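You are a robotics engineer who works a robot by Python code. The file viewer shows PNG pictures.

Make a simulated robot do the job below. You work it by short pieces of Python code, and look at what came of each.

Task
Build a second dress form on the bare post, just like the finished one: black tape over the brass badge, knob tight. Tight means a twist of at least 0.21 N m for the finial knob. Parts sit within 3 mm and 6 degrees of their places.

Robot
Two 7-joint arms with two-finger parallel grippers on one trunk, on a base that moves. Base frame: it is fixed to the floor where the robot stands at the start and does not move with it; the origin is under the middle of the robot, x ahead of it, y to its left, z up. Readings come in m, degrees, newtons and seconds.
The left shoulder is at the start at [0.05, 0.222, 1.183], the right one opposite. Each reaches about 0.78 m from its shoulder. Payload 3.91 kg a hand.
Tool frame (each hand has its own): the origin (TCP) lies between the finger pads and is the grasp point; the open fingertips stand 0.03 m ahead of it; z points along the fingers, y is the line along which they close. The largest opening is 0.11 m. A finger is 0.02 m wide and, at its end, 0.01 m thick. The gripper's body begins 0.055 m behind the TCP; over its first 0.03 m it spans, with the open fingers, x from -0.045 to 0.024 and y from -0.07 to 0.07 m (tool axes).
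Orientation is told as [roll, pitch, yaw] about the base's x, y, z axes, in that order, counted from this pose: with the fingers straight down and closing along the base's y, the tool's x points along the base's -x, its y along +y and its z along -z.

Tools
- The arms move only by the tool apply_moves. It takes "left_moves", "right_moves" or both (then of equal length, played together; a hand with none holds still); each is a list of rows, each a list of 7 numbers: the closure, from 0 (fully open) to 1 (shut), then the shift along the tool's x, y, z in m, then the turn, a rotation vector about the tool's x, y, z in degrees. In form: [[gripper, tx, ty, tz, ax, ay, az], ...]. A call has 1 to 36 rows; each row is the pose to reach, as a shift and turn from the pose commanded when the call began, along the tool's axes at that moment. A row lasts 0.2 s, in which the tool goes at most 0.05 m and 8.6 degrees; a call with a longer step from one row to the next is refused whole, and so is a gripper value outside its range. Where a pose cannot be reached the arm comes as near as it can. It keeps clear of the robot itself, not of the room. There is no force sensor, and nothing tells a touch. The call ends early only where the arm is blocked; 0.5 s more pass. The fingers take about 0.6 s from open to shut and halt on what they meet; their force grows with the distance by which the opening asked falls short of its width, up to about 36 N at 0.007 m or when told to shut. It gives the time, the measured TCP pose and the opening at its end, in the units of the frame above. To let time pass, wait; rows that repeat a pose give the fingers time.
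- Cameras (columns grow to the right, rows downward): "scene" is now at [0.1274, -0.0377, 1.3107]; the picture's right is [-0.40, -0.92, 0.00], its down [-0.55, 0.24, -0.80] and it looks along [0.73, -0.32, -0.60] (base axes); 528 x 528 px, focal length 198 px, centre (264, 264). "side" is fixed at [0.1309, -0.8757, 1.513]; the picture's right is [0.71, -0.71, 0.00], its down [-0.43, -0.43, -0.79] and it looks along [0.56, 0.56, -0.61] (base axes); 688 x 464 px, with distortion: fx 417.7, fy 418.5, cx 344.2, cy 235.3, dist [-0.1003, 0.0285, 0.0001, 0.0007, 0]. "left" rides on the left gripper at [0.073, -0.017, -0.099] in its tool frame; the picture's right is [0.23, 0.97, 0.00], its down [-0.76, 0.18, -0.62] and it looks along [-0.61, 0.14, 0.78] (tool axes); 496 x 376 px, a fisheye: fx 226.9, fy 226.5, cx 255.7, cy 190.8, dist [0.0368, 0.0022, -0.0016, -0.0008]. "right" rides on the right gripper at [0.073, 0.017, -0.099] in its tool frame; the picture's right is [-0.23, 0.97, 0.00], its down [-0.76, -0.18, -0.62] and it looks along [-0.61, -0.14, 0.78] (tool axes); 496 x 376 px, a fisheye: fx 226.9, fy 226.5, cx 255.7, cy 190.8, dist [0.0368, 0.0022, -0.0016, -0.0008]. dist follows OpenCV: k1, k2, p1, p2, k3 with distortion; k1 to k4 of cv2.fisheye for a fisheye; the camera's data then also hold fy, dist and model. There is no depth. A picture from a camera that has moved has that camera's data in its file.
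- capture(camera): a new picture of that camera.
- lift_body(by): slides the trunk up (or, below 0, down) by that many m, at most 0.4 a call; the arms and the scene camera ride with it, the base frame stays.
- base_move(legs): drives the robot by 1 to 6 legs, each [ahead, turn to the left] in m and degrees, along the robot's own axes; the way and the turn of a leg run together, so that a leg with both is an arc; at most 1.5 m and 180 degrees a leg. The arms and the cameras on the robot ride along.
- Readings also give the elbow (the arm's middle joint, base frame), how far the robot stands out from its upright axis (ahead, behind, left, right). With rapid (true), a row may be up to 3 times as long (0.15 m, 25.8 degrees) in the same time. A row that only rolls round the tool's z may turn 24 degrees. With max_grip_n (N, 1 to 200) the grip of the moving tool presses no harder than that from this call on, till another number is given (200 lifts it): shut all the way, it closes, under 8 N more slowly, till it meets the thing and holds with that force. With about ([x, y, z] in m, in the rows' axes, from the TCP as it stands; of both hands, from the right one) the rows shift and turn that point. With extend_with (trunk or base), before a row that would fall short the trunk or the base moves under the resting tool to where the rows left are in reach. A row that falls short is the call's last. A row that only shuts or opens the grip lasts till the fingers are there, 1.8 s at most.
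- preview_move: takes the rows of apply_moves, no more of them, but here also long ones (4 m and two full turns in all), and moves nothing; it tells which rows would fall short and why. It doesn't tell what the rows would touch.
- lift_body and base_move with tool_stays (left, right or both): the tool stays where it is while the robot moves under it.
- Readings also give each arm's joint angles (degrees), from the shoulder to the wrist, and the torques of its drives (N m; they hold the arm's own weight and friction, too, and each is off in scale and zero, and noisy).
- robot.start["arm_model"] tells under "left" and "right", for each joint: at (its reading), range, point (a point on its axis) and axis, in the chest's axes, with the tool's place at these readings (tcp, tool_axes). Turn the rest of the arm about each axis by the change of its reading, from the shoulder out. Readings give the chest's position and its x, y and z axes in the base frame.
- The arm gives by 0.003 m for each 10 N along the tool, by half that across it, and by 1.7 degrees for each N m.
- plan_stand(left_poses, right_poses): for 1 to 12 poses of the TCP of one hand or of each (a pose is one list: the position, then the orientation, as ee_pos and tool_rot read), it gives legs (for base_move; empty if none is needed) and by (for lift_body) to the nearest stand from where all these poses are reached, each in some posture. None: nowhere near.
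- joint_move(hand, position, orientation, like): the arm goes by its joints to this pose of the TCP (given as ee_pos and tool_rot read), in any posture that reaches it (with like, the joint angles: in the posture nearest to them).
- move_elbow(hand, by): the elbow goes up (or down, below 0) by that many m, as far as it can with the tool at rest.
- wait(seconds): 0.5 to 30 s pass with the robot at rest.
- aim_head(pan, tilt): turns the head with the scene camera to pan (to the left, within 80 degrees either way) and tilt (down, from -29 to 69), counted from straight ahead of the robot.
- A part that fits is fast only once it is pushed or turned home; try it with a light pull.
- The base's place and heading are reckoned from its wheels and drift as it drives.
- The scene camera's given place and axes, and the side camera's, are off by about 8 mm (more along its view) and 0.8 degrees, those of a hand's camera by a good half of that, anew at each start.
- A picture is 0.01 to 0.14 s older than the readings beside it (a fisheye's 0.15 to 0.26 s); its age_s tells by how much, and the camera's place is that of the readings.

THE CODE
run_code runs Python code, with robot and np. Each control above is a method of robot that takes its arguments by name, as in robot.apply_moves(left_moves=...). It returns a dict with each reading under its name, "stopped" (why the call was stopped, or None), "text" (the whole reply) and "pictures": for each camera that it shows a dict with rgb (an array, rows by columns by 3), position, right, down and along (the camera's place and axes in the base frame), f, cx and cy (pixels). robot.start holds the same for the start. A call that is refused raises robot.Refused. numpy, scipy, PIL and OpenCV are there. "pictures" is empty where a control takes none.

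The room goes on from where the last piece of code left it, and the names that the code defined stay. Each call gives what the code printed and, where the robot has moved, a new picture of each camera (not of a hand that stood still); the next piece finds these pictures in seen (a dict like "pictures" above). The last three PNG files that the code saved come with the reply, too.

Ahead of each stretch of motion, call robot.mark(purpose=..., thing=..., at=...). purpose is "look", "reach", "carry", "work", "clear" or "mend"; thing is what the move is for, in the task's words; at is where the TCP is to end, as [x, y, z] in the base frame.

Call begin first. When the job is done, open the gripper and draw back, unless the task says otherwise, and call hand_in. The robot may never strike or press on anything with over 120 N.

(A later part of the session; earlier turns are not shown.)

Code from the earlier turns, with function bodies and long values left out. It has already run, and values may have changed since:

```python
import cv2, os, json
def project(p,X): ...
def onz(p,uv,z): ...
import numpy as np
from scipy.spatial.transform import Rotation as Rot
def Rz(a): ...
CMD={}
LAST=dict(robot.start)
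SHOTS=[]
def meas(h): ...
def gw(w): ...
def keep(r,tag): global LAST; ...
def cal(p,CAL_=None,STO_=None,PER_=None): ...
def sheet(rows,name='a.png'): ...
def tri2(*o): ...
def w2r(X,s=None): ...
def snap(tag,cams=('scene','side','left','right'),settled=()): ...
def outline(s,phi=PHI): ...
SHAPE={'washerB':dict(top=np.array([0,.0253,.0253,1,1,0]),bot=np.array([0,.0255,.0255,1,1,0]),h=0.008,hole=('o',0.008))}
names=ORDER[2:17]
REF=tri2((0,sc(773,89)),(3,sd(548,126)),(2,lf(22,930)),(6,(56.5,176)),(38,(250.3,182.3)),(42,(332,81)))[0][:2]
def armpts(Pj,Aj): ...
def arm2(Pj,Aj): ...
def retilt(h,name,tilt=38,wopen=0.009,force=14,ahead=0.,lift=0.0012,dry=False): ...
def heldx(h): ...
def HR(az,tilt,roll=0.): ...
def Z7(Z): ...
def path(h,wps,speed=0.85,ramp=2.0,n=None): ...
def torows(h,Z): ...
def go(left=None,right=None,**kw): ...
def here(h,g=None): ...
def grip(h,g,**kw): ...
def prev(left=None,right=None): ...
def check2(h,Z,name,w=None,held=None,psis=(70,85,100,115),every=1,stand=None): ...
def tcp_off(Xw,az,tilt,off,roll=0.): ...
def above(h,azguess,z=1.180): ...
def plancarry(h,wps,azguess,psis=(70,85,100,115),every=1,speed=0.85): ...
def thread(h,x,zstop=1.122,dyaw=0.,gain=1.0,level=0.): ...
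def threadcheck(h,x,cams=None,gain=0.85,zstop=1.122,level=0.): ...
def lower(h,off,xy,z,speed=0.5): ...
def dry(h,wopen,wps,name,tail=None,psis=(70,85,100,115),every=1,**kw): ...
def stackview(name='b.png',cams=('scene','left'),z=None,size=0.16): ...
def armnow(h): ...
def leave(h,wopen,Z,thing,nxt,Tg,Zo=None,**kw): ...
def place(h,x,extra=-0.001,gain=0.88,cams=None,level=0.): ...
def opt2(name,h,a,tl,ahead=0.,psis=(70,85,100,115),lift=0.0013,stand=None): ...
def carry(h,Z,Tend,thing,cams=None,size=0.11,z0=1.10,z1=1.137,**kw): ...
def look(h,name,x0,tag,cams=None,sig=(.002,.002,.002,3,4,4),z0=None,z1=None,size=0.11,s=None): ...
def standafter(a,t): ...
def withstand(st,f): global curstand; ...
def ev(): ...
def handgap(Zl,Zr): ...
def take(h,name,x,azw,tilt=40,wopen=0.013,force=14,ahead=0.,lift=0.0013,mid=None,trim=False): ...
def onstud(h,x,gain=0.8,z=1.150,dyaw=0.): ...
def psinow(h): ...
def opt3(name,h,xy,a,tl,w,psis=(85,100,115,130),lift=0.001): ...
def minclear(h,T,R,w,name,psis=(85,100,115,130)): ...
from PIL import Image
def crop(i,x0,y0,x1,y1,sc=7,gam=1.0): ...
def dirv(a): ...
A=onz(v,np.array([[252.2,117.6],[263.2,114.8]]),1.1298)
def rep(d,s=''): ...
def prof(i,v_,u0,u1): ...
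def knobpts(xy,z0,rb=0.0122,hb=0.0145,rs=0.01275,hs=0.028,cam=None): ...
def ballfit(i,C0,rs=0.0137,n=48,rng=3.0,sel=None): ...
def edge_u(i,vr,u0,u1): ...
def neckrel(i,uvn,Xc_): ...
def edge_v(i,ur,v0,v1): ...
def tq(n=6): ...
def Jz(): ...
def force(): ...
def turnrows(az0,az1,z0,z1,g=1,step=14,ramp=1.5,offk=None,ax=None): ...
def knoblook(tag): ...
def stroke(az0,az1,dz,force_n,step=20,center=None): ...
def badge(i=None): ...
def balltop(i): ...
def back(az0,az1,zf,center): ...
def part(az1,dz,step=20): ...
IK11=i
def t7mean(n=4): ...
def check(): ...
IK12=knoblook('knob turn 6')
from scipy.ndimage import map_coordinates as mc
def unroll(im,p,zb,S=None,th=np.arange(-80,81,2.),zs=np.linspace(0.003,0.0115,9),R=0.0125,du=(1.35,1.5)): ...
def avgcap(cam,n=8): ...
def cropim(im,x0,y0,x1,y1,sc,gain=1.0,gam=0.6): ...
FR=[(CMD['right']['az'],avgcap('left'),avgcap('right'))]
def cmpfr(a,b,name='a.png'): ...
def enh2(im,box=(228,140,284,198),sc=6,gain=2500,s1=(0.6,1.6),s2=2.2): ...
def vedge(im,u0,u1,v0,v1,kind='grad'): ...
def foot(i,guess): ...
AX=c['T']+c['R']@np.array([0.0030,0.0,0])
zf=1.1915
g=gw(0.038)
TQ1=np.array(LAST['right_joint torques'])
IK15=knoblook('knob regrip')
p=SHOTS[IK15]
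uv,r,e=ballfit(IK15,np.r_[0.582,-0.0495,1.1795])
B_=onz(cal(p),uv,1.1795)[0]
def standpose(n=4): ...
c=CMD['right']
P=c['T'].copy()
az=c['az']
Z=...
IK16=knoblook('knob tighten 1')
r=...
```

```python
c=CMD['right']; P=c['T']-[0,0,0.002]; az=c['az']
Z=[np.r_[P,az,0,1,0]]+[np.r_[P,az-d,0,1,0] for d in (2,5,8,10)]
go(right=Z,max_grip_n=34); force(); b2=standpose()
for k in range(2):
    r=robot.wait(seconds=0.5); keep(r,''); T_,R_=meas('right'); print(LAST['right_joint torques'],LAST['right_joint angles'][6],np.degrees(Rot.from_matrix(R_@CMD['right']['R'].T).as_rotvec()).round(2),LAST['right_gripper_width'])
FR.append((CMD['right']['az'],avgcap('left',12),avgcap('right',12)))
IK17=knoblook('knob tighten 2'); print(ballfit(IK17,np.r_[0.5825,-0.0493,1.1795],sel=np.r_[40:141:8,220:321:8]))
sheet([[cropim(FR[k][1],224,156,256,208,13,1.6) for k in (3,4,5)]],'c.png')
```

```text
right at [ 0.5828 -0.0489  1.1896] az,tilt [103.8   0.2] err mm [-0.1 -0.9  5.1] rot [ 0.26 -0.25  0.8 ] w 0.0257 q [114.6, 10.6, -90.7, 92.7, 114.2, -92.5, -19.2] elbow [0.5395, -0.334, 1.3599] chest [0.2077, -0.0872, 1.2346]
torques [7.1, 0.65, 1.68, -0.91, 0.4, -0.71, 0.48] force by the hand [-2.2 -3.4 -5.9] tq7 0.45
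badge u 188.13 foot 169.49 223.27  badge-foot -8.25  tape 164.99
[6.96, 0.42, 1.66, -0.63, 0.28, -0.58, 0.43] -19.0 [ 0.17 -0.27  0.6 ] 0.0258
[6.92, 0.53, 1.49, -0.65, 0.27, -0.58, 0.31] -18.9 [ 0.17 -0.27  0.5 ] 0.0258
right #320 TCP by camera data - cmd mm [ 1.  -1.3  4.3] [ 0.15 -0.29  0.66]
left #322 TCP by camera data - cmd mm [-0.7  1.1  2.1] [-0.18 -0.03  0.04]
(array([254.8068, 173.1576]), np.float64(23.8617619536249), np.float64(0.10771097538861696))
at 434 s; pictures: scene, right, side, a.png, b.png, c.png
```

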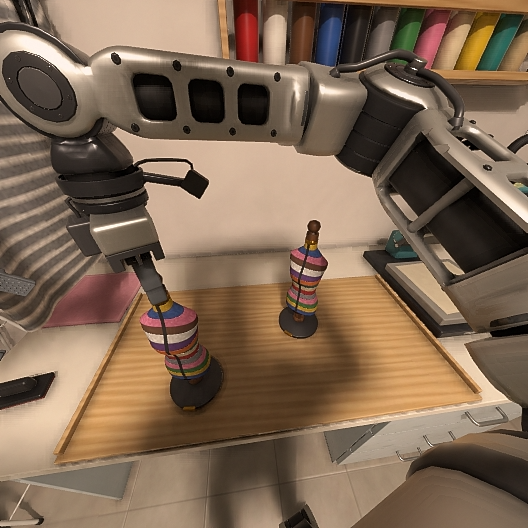

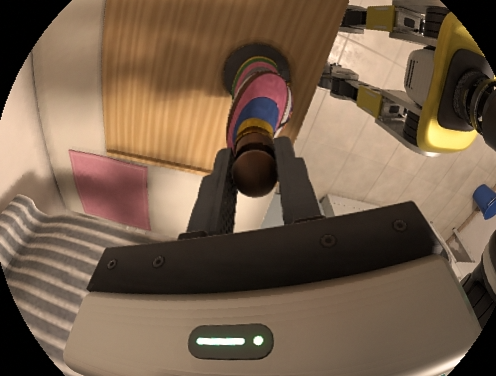

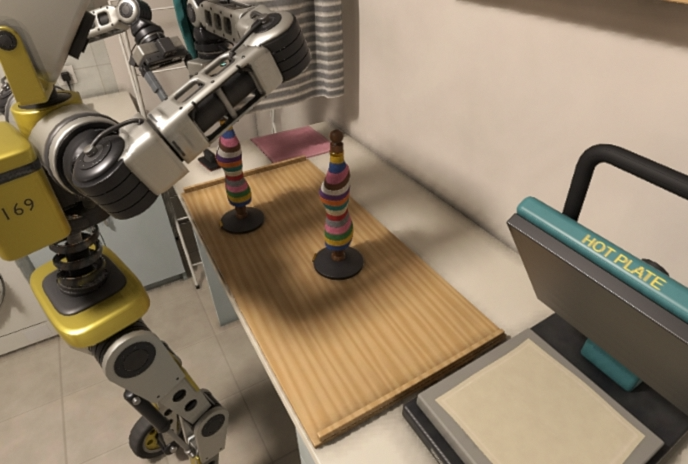

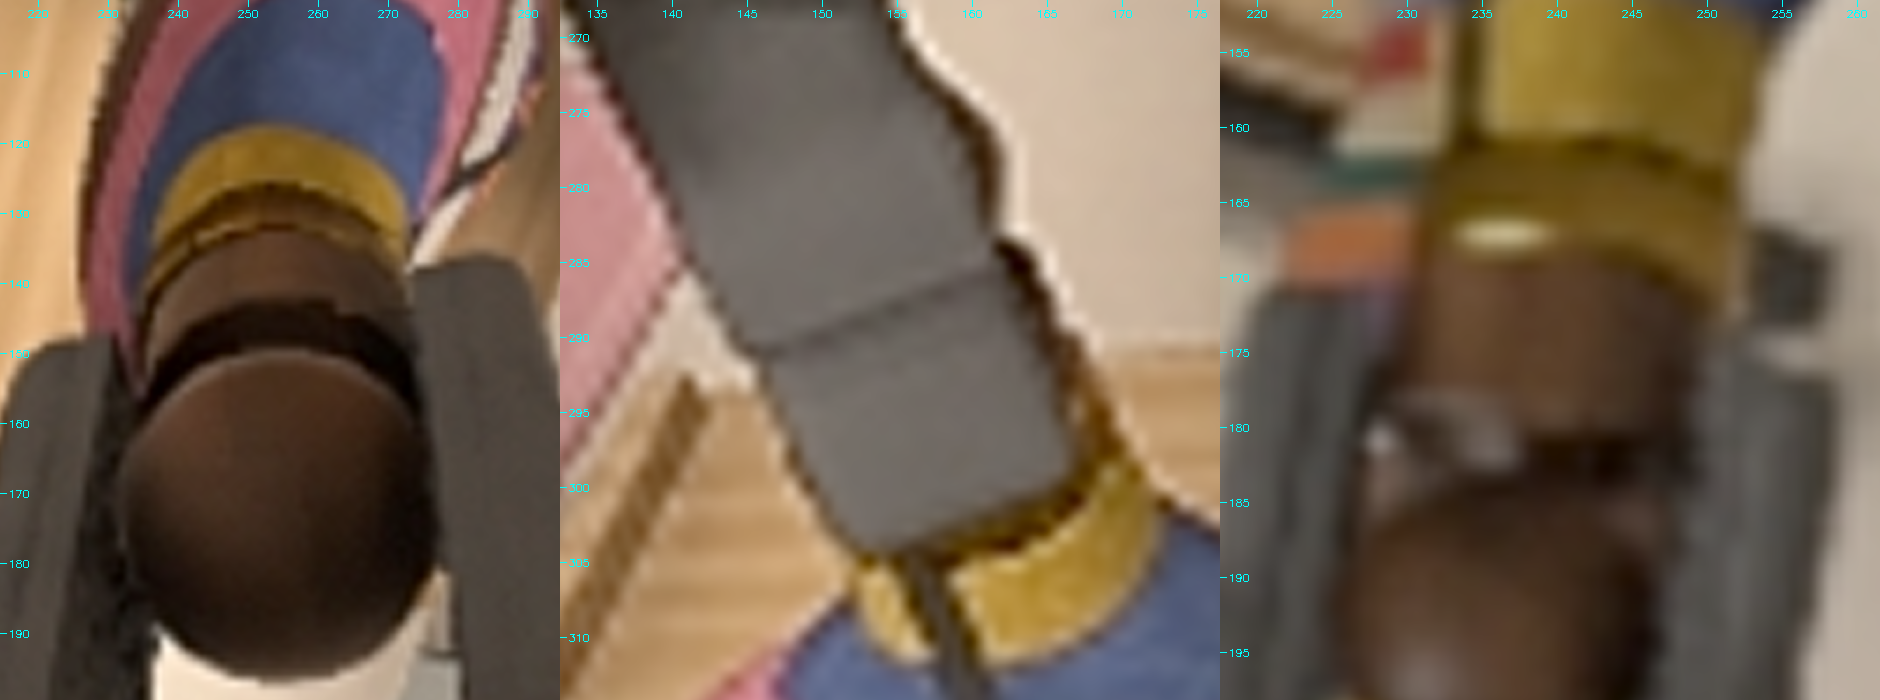

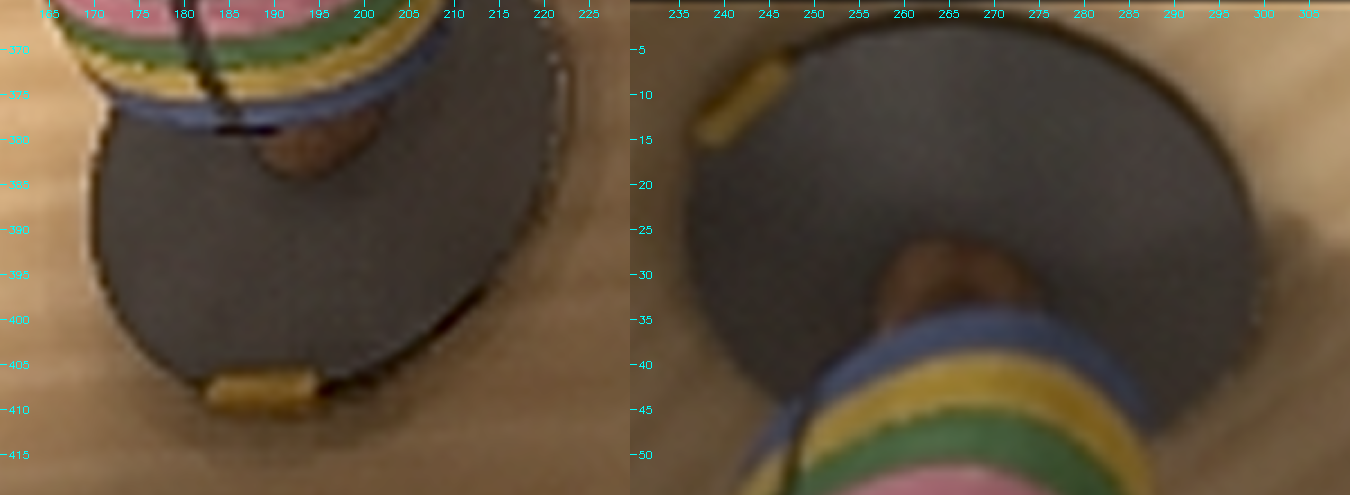

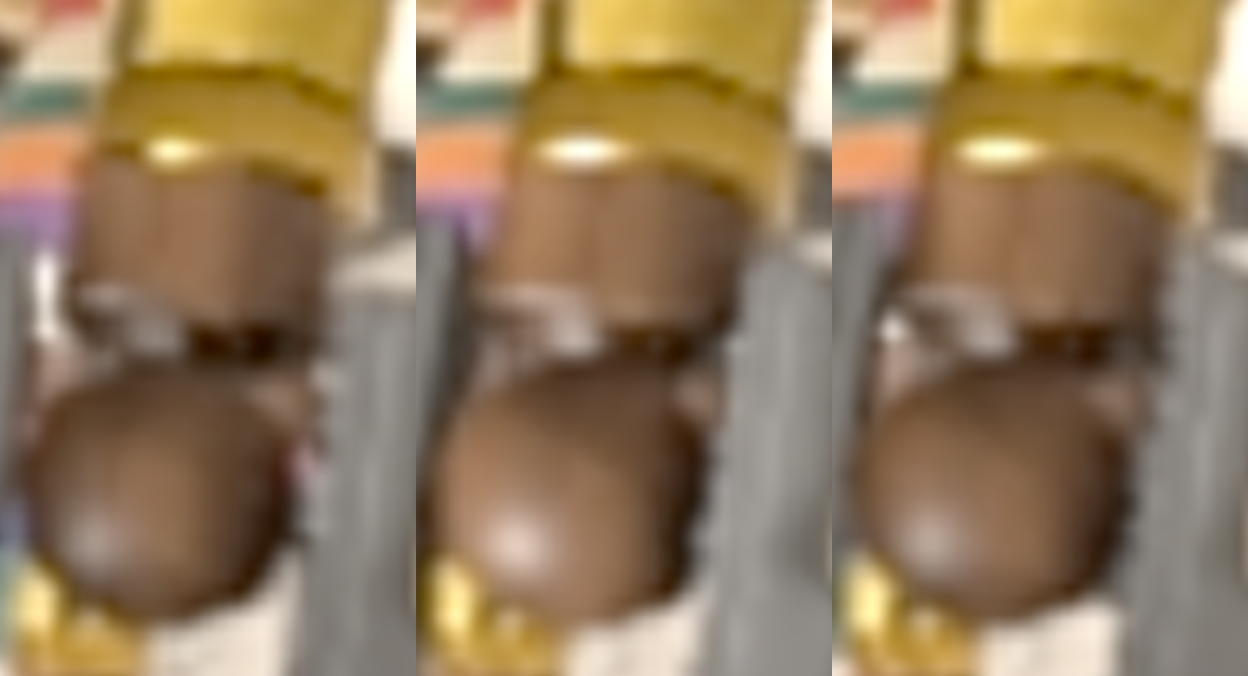

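```python
c=CMD['right']; P=c['T'].copy(); az=c['az']; g=gw(0.06); Pend=np.array([0.47,-0.20,1.265])
pre_=[np.r_[P+[0,0,0.0045],az,0,1,0],np.r_[P+[0,0,0.0045],az,0,g,0]]
sv=dict(c); CMD['right']=dict(c,T=P+[0,0,0.0045],g=g)
Z=path('right',[(P+[0,0,0.065],az,0,g),((0.54,-0.11,1.268),az-4,0,gw(0.08)),(Pend,az-10,0,gw(0.10))],ramp=2.5,speed=0.7); CMD['right']=sv
Z=np.vstack(pre_+[Z]); check2('right',Z,None,psis=(85,100,115)); 
pv=robot.preview_move(right_moves=torows('right',Z))['text']; print(pv)
if 'every row' in pv:
    robot.mark(purpose='clear',thing='finial knob',at=list(Pend)); go(right=Z)
    s=snap('final',('right','scene','left','side'),settled=('left','right')); IF=s['right']['id']
    A=avgcap('scene',8); Lm=avgcap('left',8); Sd=avgcap('side',8)
    sheet([[cropim(A,125,262,235,420,6,1.0,0.8),cropim(A,268,212,342,345,7,1.0,0.8)[:931]]],'a.png')
    sheet([[cropim(Lm,205,0,315,215,4,1.0,0.7),cropim(Sd,205,95,275,240,6,1.0,0.8)[:860],cropim(Sd,302,125,372,285,6,1.0,0.8)[:860]]],'b.png')
```

```text
0 [ 0.583 -0.048  1.189]  103  0 post 0 stack 14 tab 288 | q4 92 q6 -86 q7 -21 mg [ 8 19 29] arm [ 67 125 182]
 1 [ 0.583 -0.048  1.189]  103  0 stack 20 post 24 tab 288 | q4 92 q6 -86 q7 -21 mg [ 8 19 29] arm [ 67 125 182]
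 2 [ 0.583 -0.048  1.196]  103  0 post 24 stack 26 tab 294 | q4 91 q6 -87 q7 -22 mg [ 8 18 28] arm [ 70 129 185]
 3 [ 0.583 -0.048  1.216]  103  0 post 32 stack 43 tab 315 | q4 89 q6 -89 q7 -23 mg [ 6 16 26] arm [ 80 138 194]
 4 [ 0.583 -0.048  1.249]  103  0 post 59 stack 76 tab 348 | q4 85 q6 -93 q7 -25 mg [ 3 12 21] arm [ 99 153 206]
 5 [ 0.567 -0.072  1.263]  101  0 post 68 stack 88 tab 362 | q4 90 q6 -94 q7 -22 mg [ 2 11 21] arm [106 166 218]
 6 [ 0.548 -0.099  1.267]   99  0 post 79 stack 95 tab 366 | q4 97 q6 -94 q7 -19 mg [ 1 11 21] arm [114 178 227]
 7 [ 0.528 -0.126  1.268]   97  0 post 94 stack 106 tab 367 | q4 104 q6 -93 q7 -16 mg [ 2 12 21] arm [127 190 236]
 8 [ 0.508 -0.153  1.268]   96  0 post 115 stack 123 tab 366 | q4 111 q6 -93 q7 -14 mg [ 2 12 22] arm [143 203 239]
 9 [ 0.487 -0.179  1.267]   94  0 post 141 stack 143 tab 365 | q4 117 q6 -92 q7 -12 mg [ 2 13 22] arm [161 215 221]
10 [ 0.474 -0.195  1.265]   93  0 stack 155 post 158 tab 364 | q4 120 q6 -92 q7 -11 mg [ 3 13 22] arm [173 201 213]
11 [ 0.47  -0.2    1.265]   93  0 stack 159 post 163 tab 364 | q4 122 q6 -92 q7 -11 mg [ 3 13 22] arm [177 196 211]
every row is in reach
right at [ 0.4704 -0.201   1.2657] az,tilt [92.9 -0.4] err mm [ 0.4 -1.   0.7] rot [-0.39 -0.12 -0.1 ] w 0.0999 q [128.7, 40.7, -81.2, 122.1, 133.7, -101.2, -2.7] elbow [0.4592, -0.4799, 1.386] chest [0.2092, -0.0885, 1.2345]
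right #323 TCP by camera data - cmd mm [ 0.2 -0.1  0.3] [-0.28 -0.04  0.12]
left #325 TCP by camera data - cmd mm [0.6 1.6 0.5] [-0.23 -0.1   0.15]
Traceback (most recent call last):
  File "code253", line 11, in <module>
    sheet([[cropim(A,125,262,235,420,6,1.0,0.8),cropim(A,268,212,342,345,7,1.0,0.8)[:931]]],'a.png')
    ~~~~~^^^^^^^^^^^^^^^^^^^^^^^^^^^^^^^^^^^^^^^^^^^^^^^^^^^^^^^^^^^^^^^^^^^^^^^^^^^^^^^^^^^^^^^^^^^
  File "code24", line 31, in sheet
    Image.fromarray(np.vstack([np.pad(np.hstack(r),((0,0),(0,w-sum(t.shape[1] for t in r)),(0,0))) for r in rows])).save(name)
                                      ~~~~~~~~~^^^
ValueError: all the input array dimensions except for the concatenation axis must match exactly, but along dimension 0, the array at index 0 has size 948 and the array at index 1 has size 931
at 437 s; pictures: scene, right, side
```

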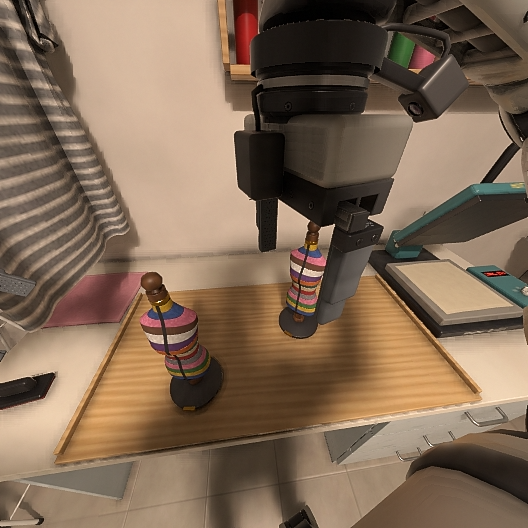

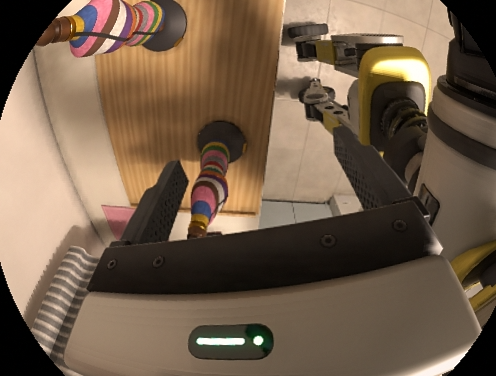

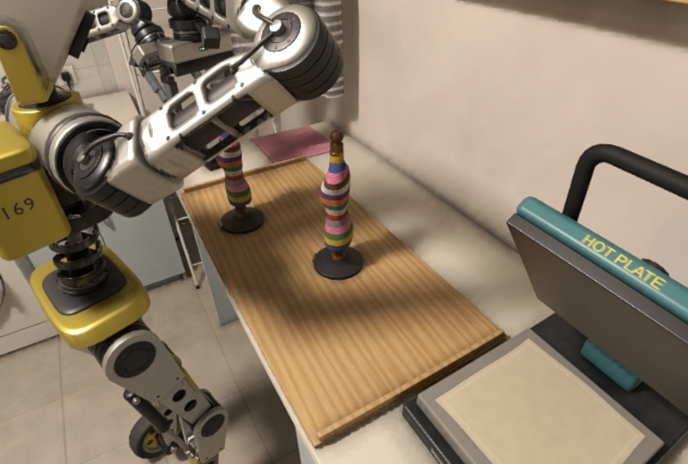

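```python
def hs(ims,name):
    H=max(i.shape[0] for i in ims); Image.fromarray(np.hstack([np.pad(i,((0,H-i.shape[0]),(0,4),(0,0))) for i in ims])).save(name)
hs([cropim(A,125,262,235,420,6,1.0,0.8),cropim(A,268,212,342,345,7,1.0,0.8)],'a.png')
Rr=avgcap('right',8)
hs([cropim(Lm,205,0,315,215,4,1.0,0.7)[::-1,::-1].copy(),cropim(Rr,180,110,255,245,6,1.0,0.7)[::-1,::-1].copy(),cropim(Sd,302,125,372,285,5,1.0,0.8)],'b.png')
# heights of the two knobs
def cen(i,X): return ballfit(i,np.array(X),rng=2.0)
u1=cen(IF+1,[0.5815,-0.0505,1.180]); u2=cen(IF+2,[0.5825,-0.0505,1.182]); print(u1,u2); Xn,rn=tri2((IF+1,u1[0]),(IF+2,u2[0])); print('new ball',Xn,rn)
u3=cen(IF+1,[*REF,1.181]); u4=cen(IF+3,[*REF,1.181]); print(u3,u4); print('ref ball',tri2((IF+1,u3[0]),(IF+3,u4[0])))
```

```text
(array([151.0729, 281.2466]), np.float64(10.459073231648054), np.float64(0.44355995305470497)) (array([235.576 , 193.7382]), np.float64(10.966816347513369), np.float64(0.3256390215105158))
new ball [ 0.5826 -0.0507  1.181 ] [array([-0.1, -0.5]), array([-0.3, -0.5])]
(array([312.7625, 226.8581]), np.float64(5.861707756005706), np.float64(0.5578343093955462)) (array([336.005 , 135.9517]), np.float64(6.7816860808016735), np.float64(0.10609062959077775))
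ref ball (array([ 0.6442, -0.3489,  1.1807]), [array([-0.1, -0.3]), array([-0.1,  0.3])])
at 437 s; pictures: a.png, b.png
```

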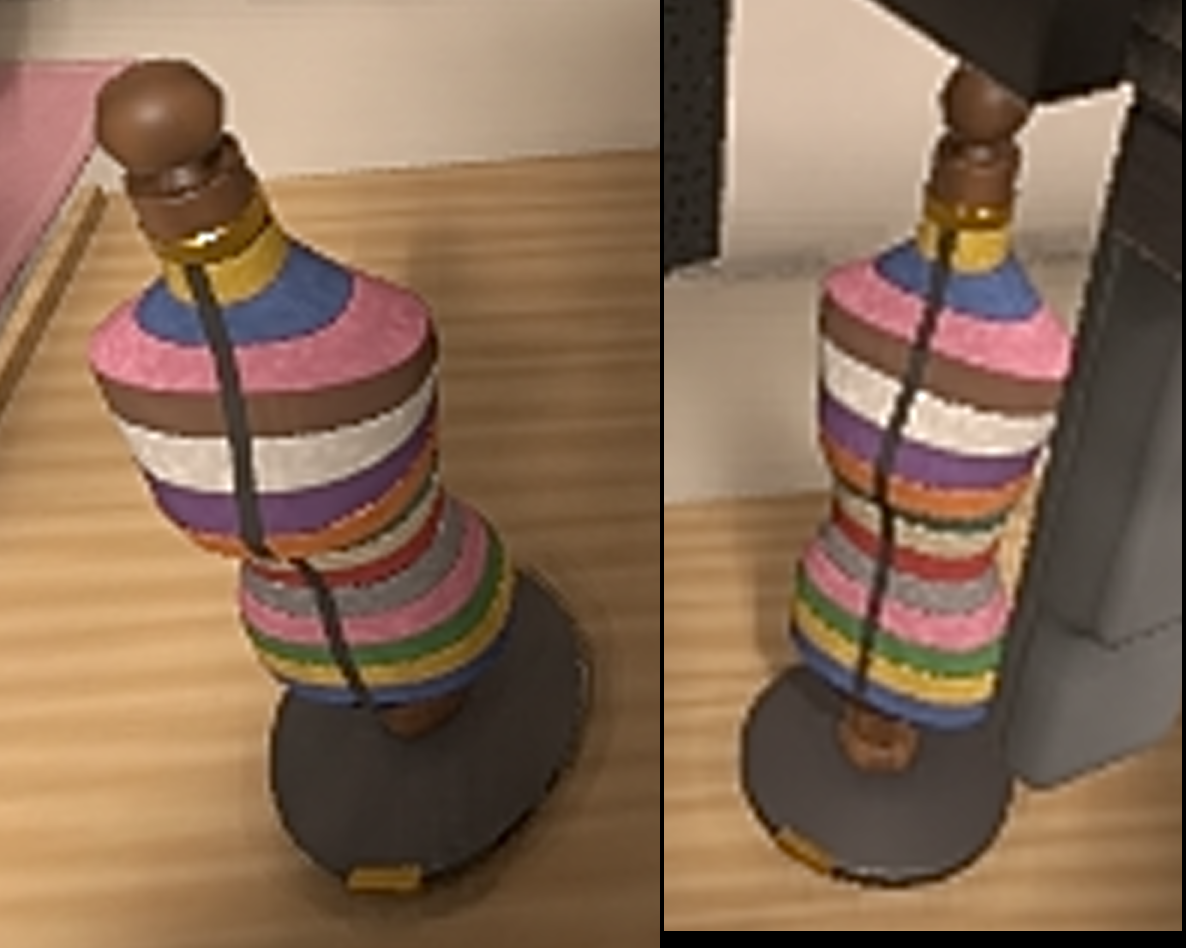

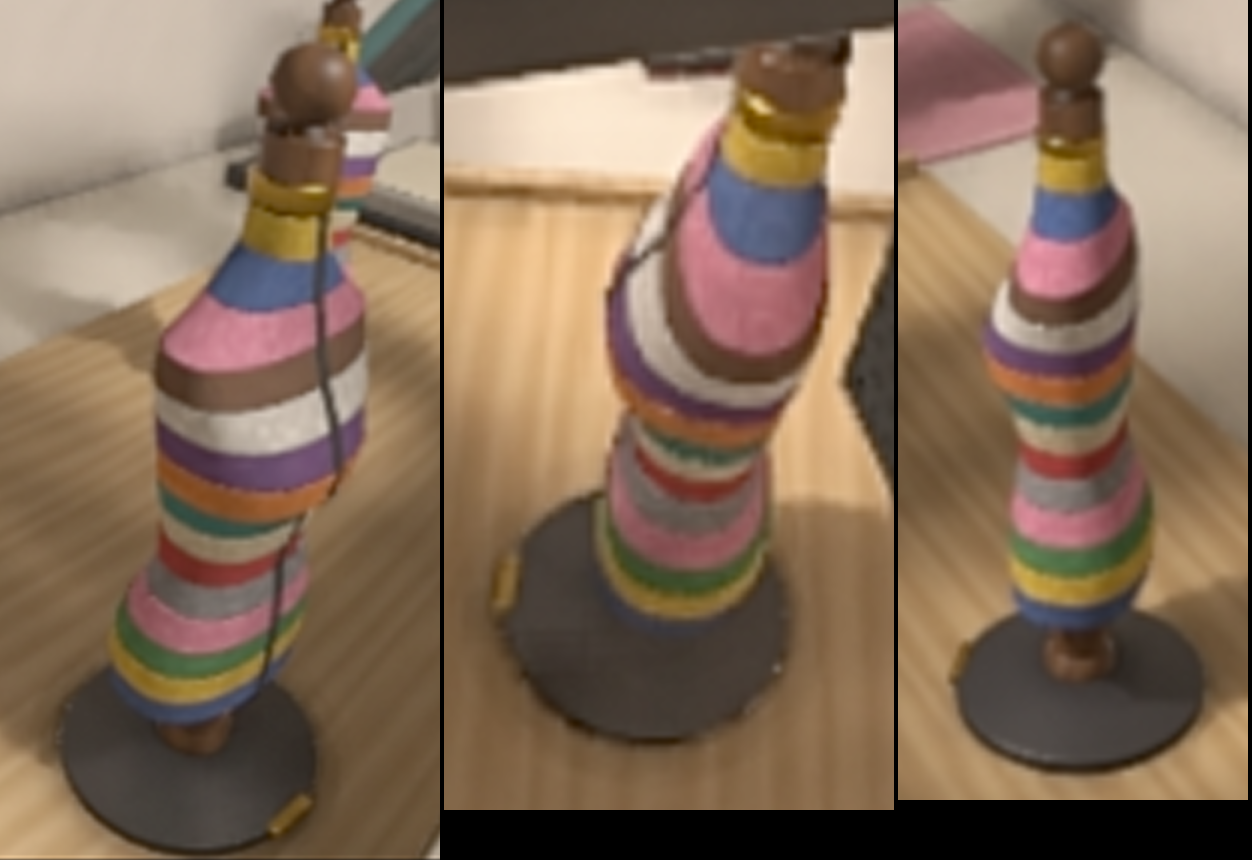

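```python
def tapefit(im,p,xy,js,phi0):
    g=cv2.GaussianBlur(im.astype(np.float32).max(2),(0,0),0.5); out={}
    for j in js:
        sh=SHAPE[names[j]]; best=[]
        ph=np.radians(np.arange(-25,25.1,0.5))
        Ob=outline(sh['bot'],ph); Ot=outline(sh['top'],ph); val=0
        for f in (0.3,0.5,0.7):
            O=Ob*(1-f)+Ot*f; X=np.c_[O,np.full(len(O),0.9408+0.0135*(j+f))]@Rz(np.radians(phi0))[0].T+[*xy,0]; uv=project(p,X); val=val+mc(g,[uv[:,1],uv[:,0]],order=3)
        lo=val.min(); hi=np.percentile(val,70); w=np.clip((lo+hi)/2-val,0,None); O=(Ob+Ot)/2; lat=(O[:,1]*w).sum()/w.sum(); out[names[j]]=round(float(np.degrees(np.arctan2(lat,O[len(O)//2,0]))+phi0),1)
    return out
def badgefit(im,p,xy,phi0):
    g=cv2.GaussianBlur(im.astype(np.float32),(0,0),0.5); ph=np.arange(-40,40.1,0.5); val=0
    for r_,z in ((0.055,0.883),(0.057,0.881),(0.056,0.884)):
        X=np.c_[xy[0]+r_*np.cos(np.radians(ph+phi0)),xy[1]+r_*np.sin(np.radians(ph+phi0)),np.full(len(ph),z)]; uv=project(p,X); c=[mc(g[...,k],[uv[:,1],uv[:,0]],order=3) for k in range(3)]; val=val+(c[1]-c[2])/(c[0]+c[1]+c[2])
    w=(val>(val.max()+np.percentile(val,25))/2)*1.0; return round(float((ph*w).sum()/w.sum()+phi0),1),w.sum()/2
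print(names)
js=[1,2,3,4,5,9,10,11,12,13]
for nm,im,p,xy,phi in (('before scene',SHOTS[IK11+1]['rgb'],cal(SHOTS[IK11+1]),(0.5812,-0.0472),165),('after scene',A,cal(SHOTS[IF+1]),(0.5814,-0.0510),160),
                      ('before left',FR[0][1],cal(SHOTS[IK12+2]),(0.5826,-0.0472),165),('after left',Lm,cal(SHOTS[IF+2]),(0.5826,-0.0510),160),('ref scene',A,cal(SHOTS[IF+1]),(0.6442,-0.3489),140)):
    t=tapefit(im,p,xy,js,phi); print(nm,'badge',badgefit(im,p,xy,phi),'tape median',np.median(list(t.values())),t)
```

```text
['blue', 'yellow', 'green', 'pink', 'gray', 'red', 'cream', 'teal', 'orange', 'purple', 'white', 'brown', 'pinkS', 'blueS', 'neck']
before scene badge (165.0, np.float64(22.5)) tape median 166.7 {'yellow': 164.9, 'green': 165.3, 'pink': 165.2, 'gray': 166.8, 'red': 167.4, 'purple': 167.0, 'white': 166.6, 'brown': 166.6, 'pinkS': 168.4, 'blueS': 167.5}
after scene badge (157.8, np.float64(25.0)) tape median 159.64999999999998 {'yellow': 158.5, 'green': 158.6, 'pink': 157.9, 'gray': 159.6, 'red': 160.3, 'purple': 160.6, 'white': 159.9, 'brown': 159.7, 'pinkS': 161.1, 'blueS': 159.5}
before left badge (164.5, np.float64(25.5)) tape median 169.0 {'yellow': 173.7, 'green': 167.8, 'pink': 169.8, 'gray': 169.8, 'red': 166.5, 'purple': 164.0, 'white': 166.3, 'brown': 168.6, 'pinkS': 169.4, 'blueS': 169.4}
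after left badge (157.8, np.float64(25.0)) tape median 156.64999999999998 {'yellow': 157.1, 'green': 155.3, 'pink': 157.6, 'gray': 158.2, 'red': 154.5, 'purple': 155.8, 'white': 156.6, 'brown': 156.7, 'pinkS': 156.5, 'blueS': 156.7}
ref scene badge (124.2, np.float64(20.0)) tape median 125.75 {'yellow': 123.3, 'green': 125.8, 'pink': 125.3, 'gray': 126.3, 'red': 126.5, 'purple': 125.1, 'white': 125.0, 'brown': 125.7, 'pinkS': 126.1, 'blueS': 127.1}
at 437 s; pictures: none, as the robot has not moved
```

Request:
hand_in()

```text
Handed in.
```

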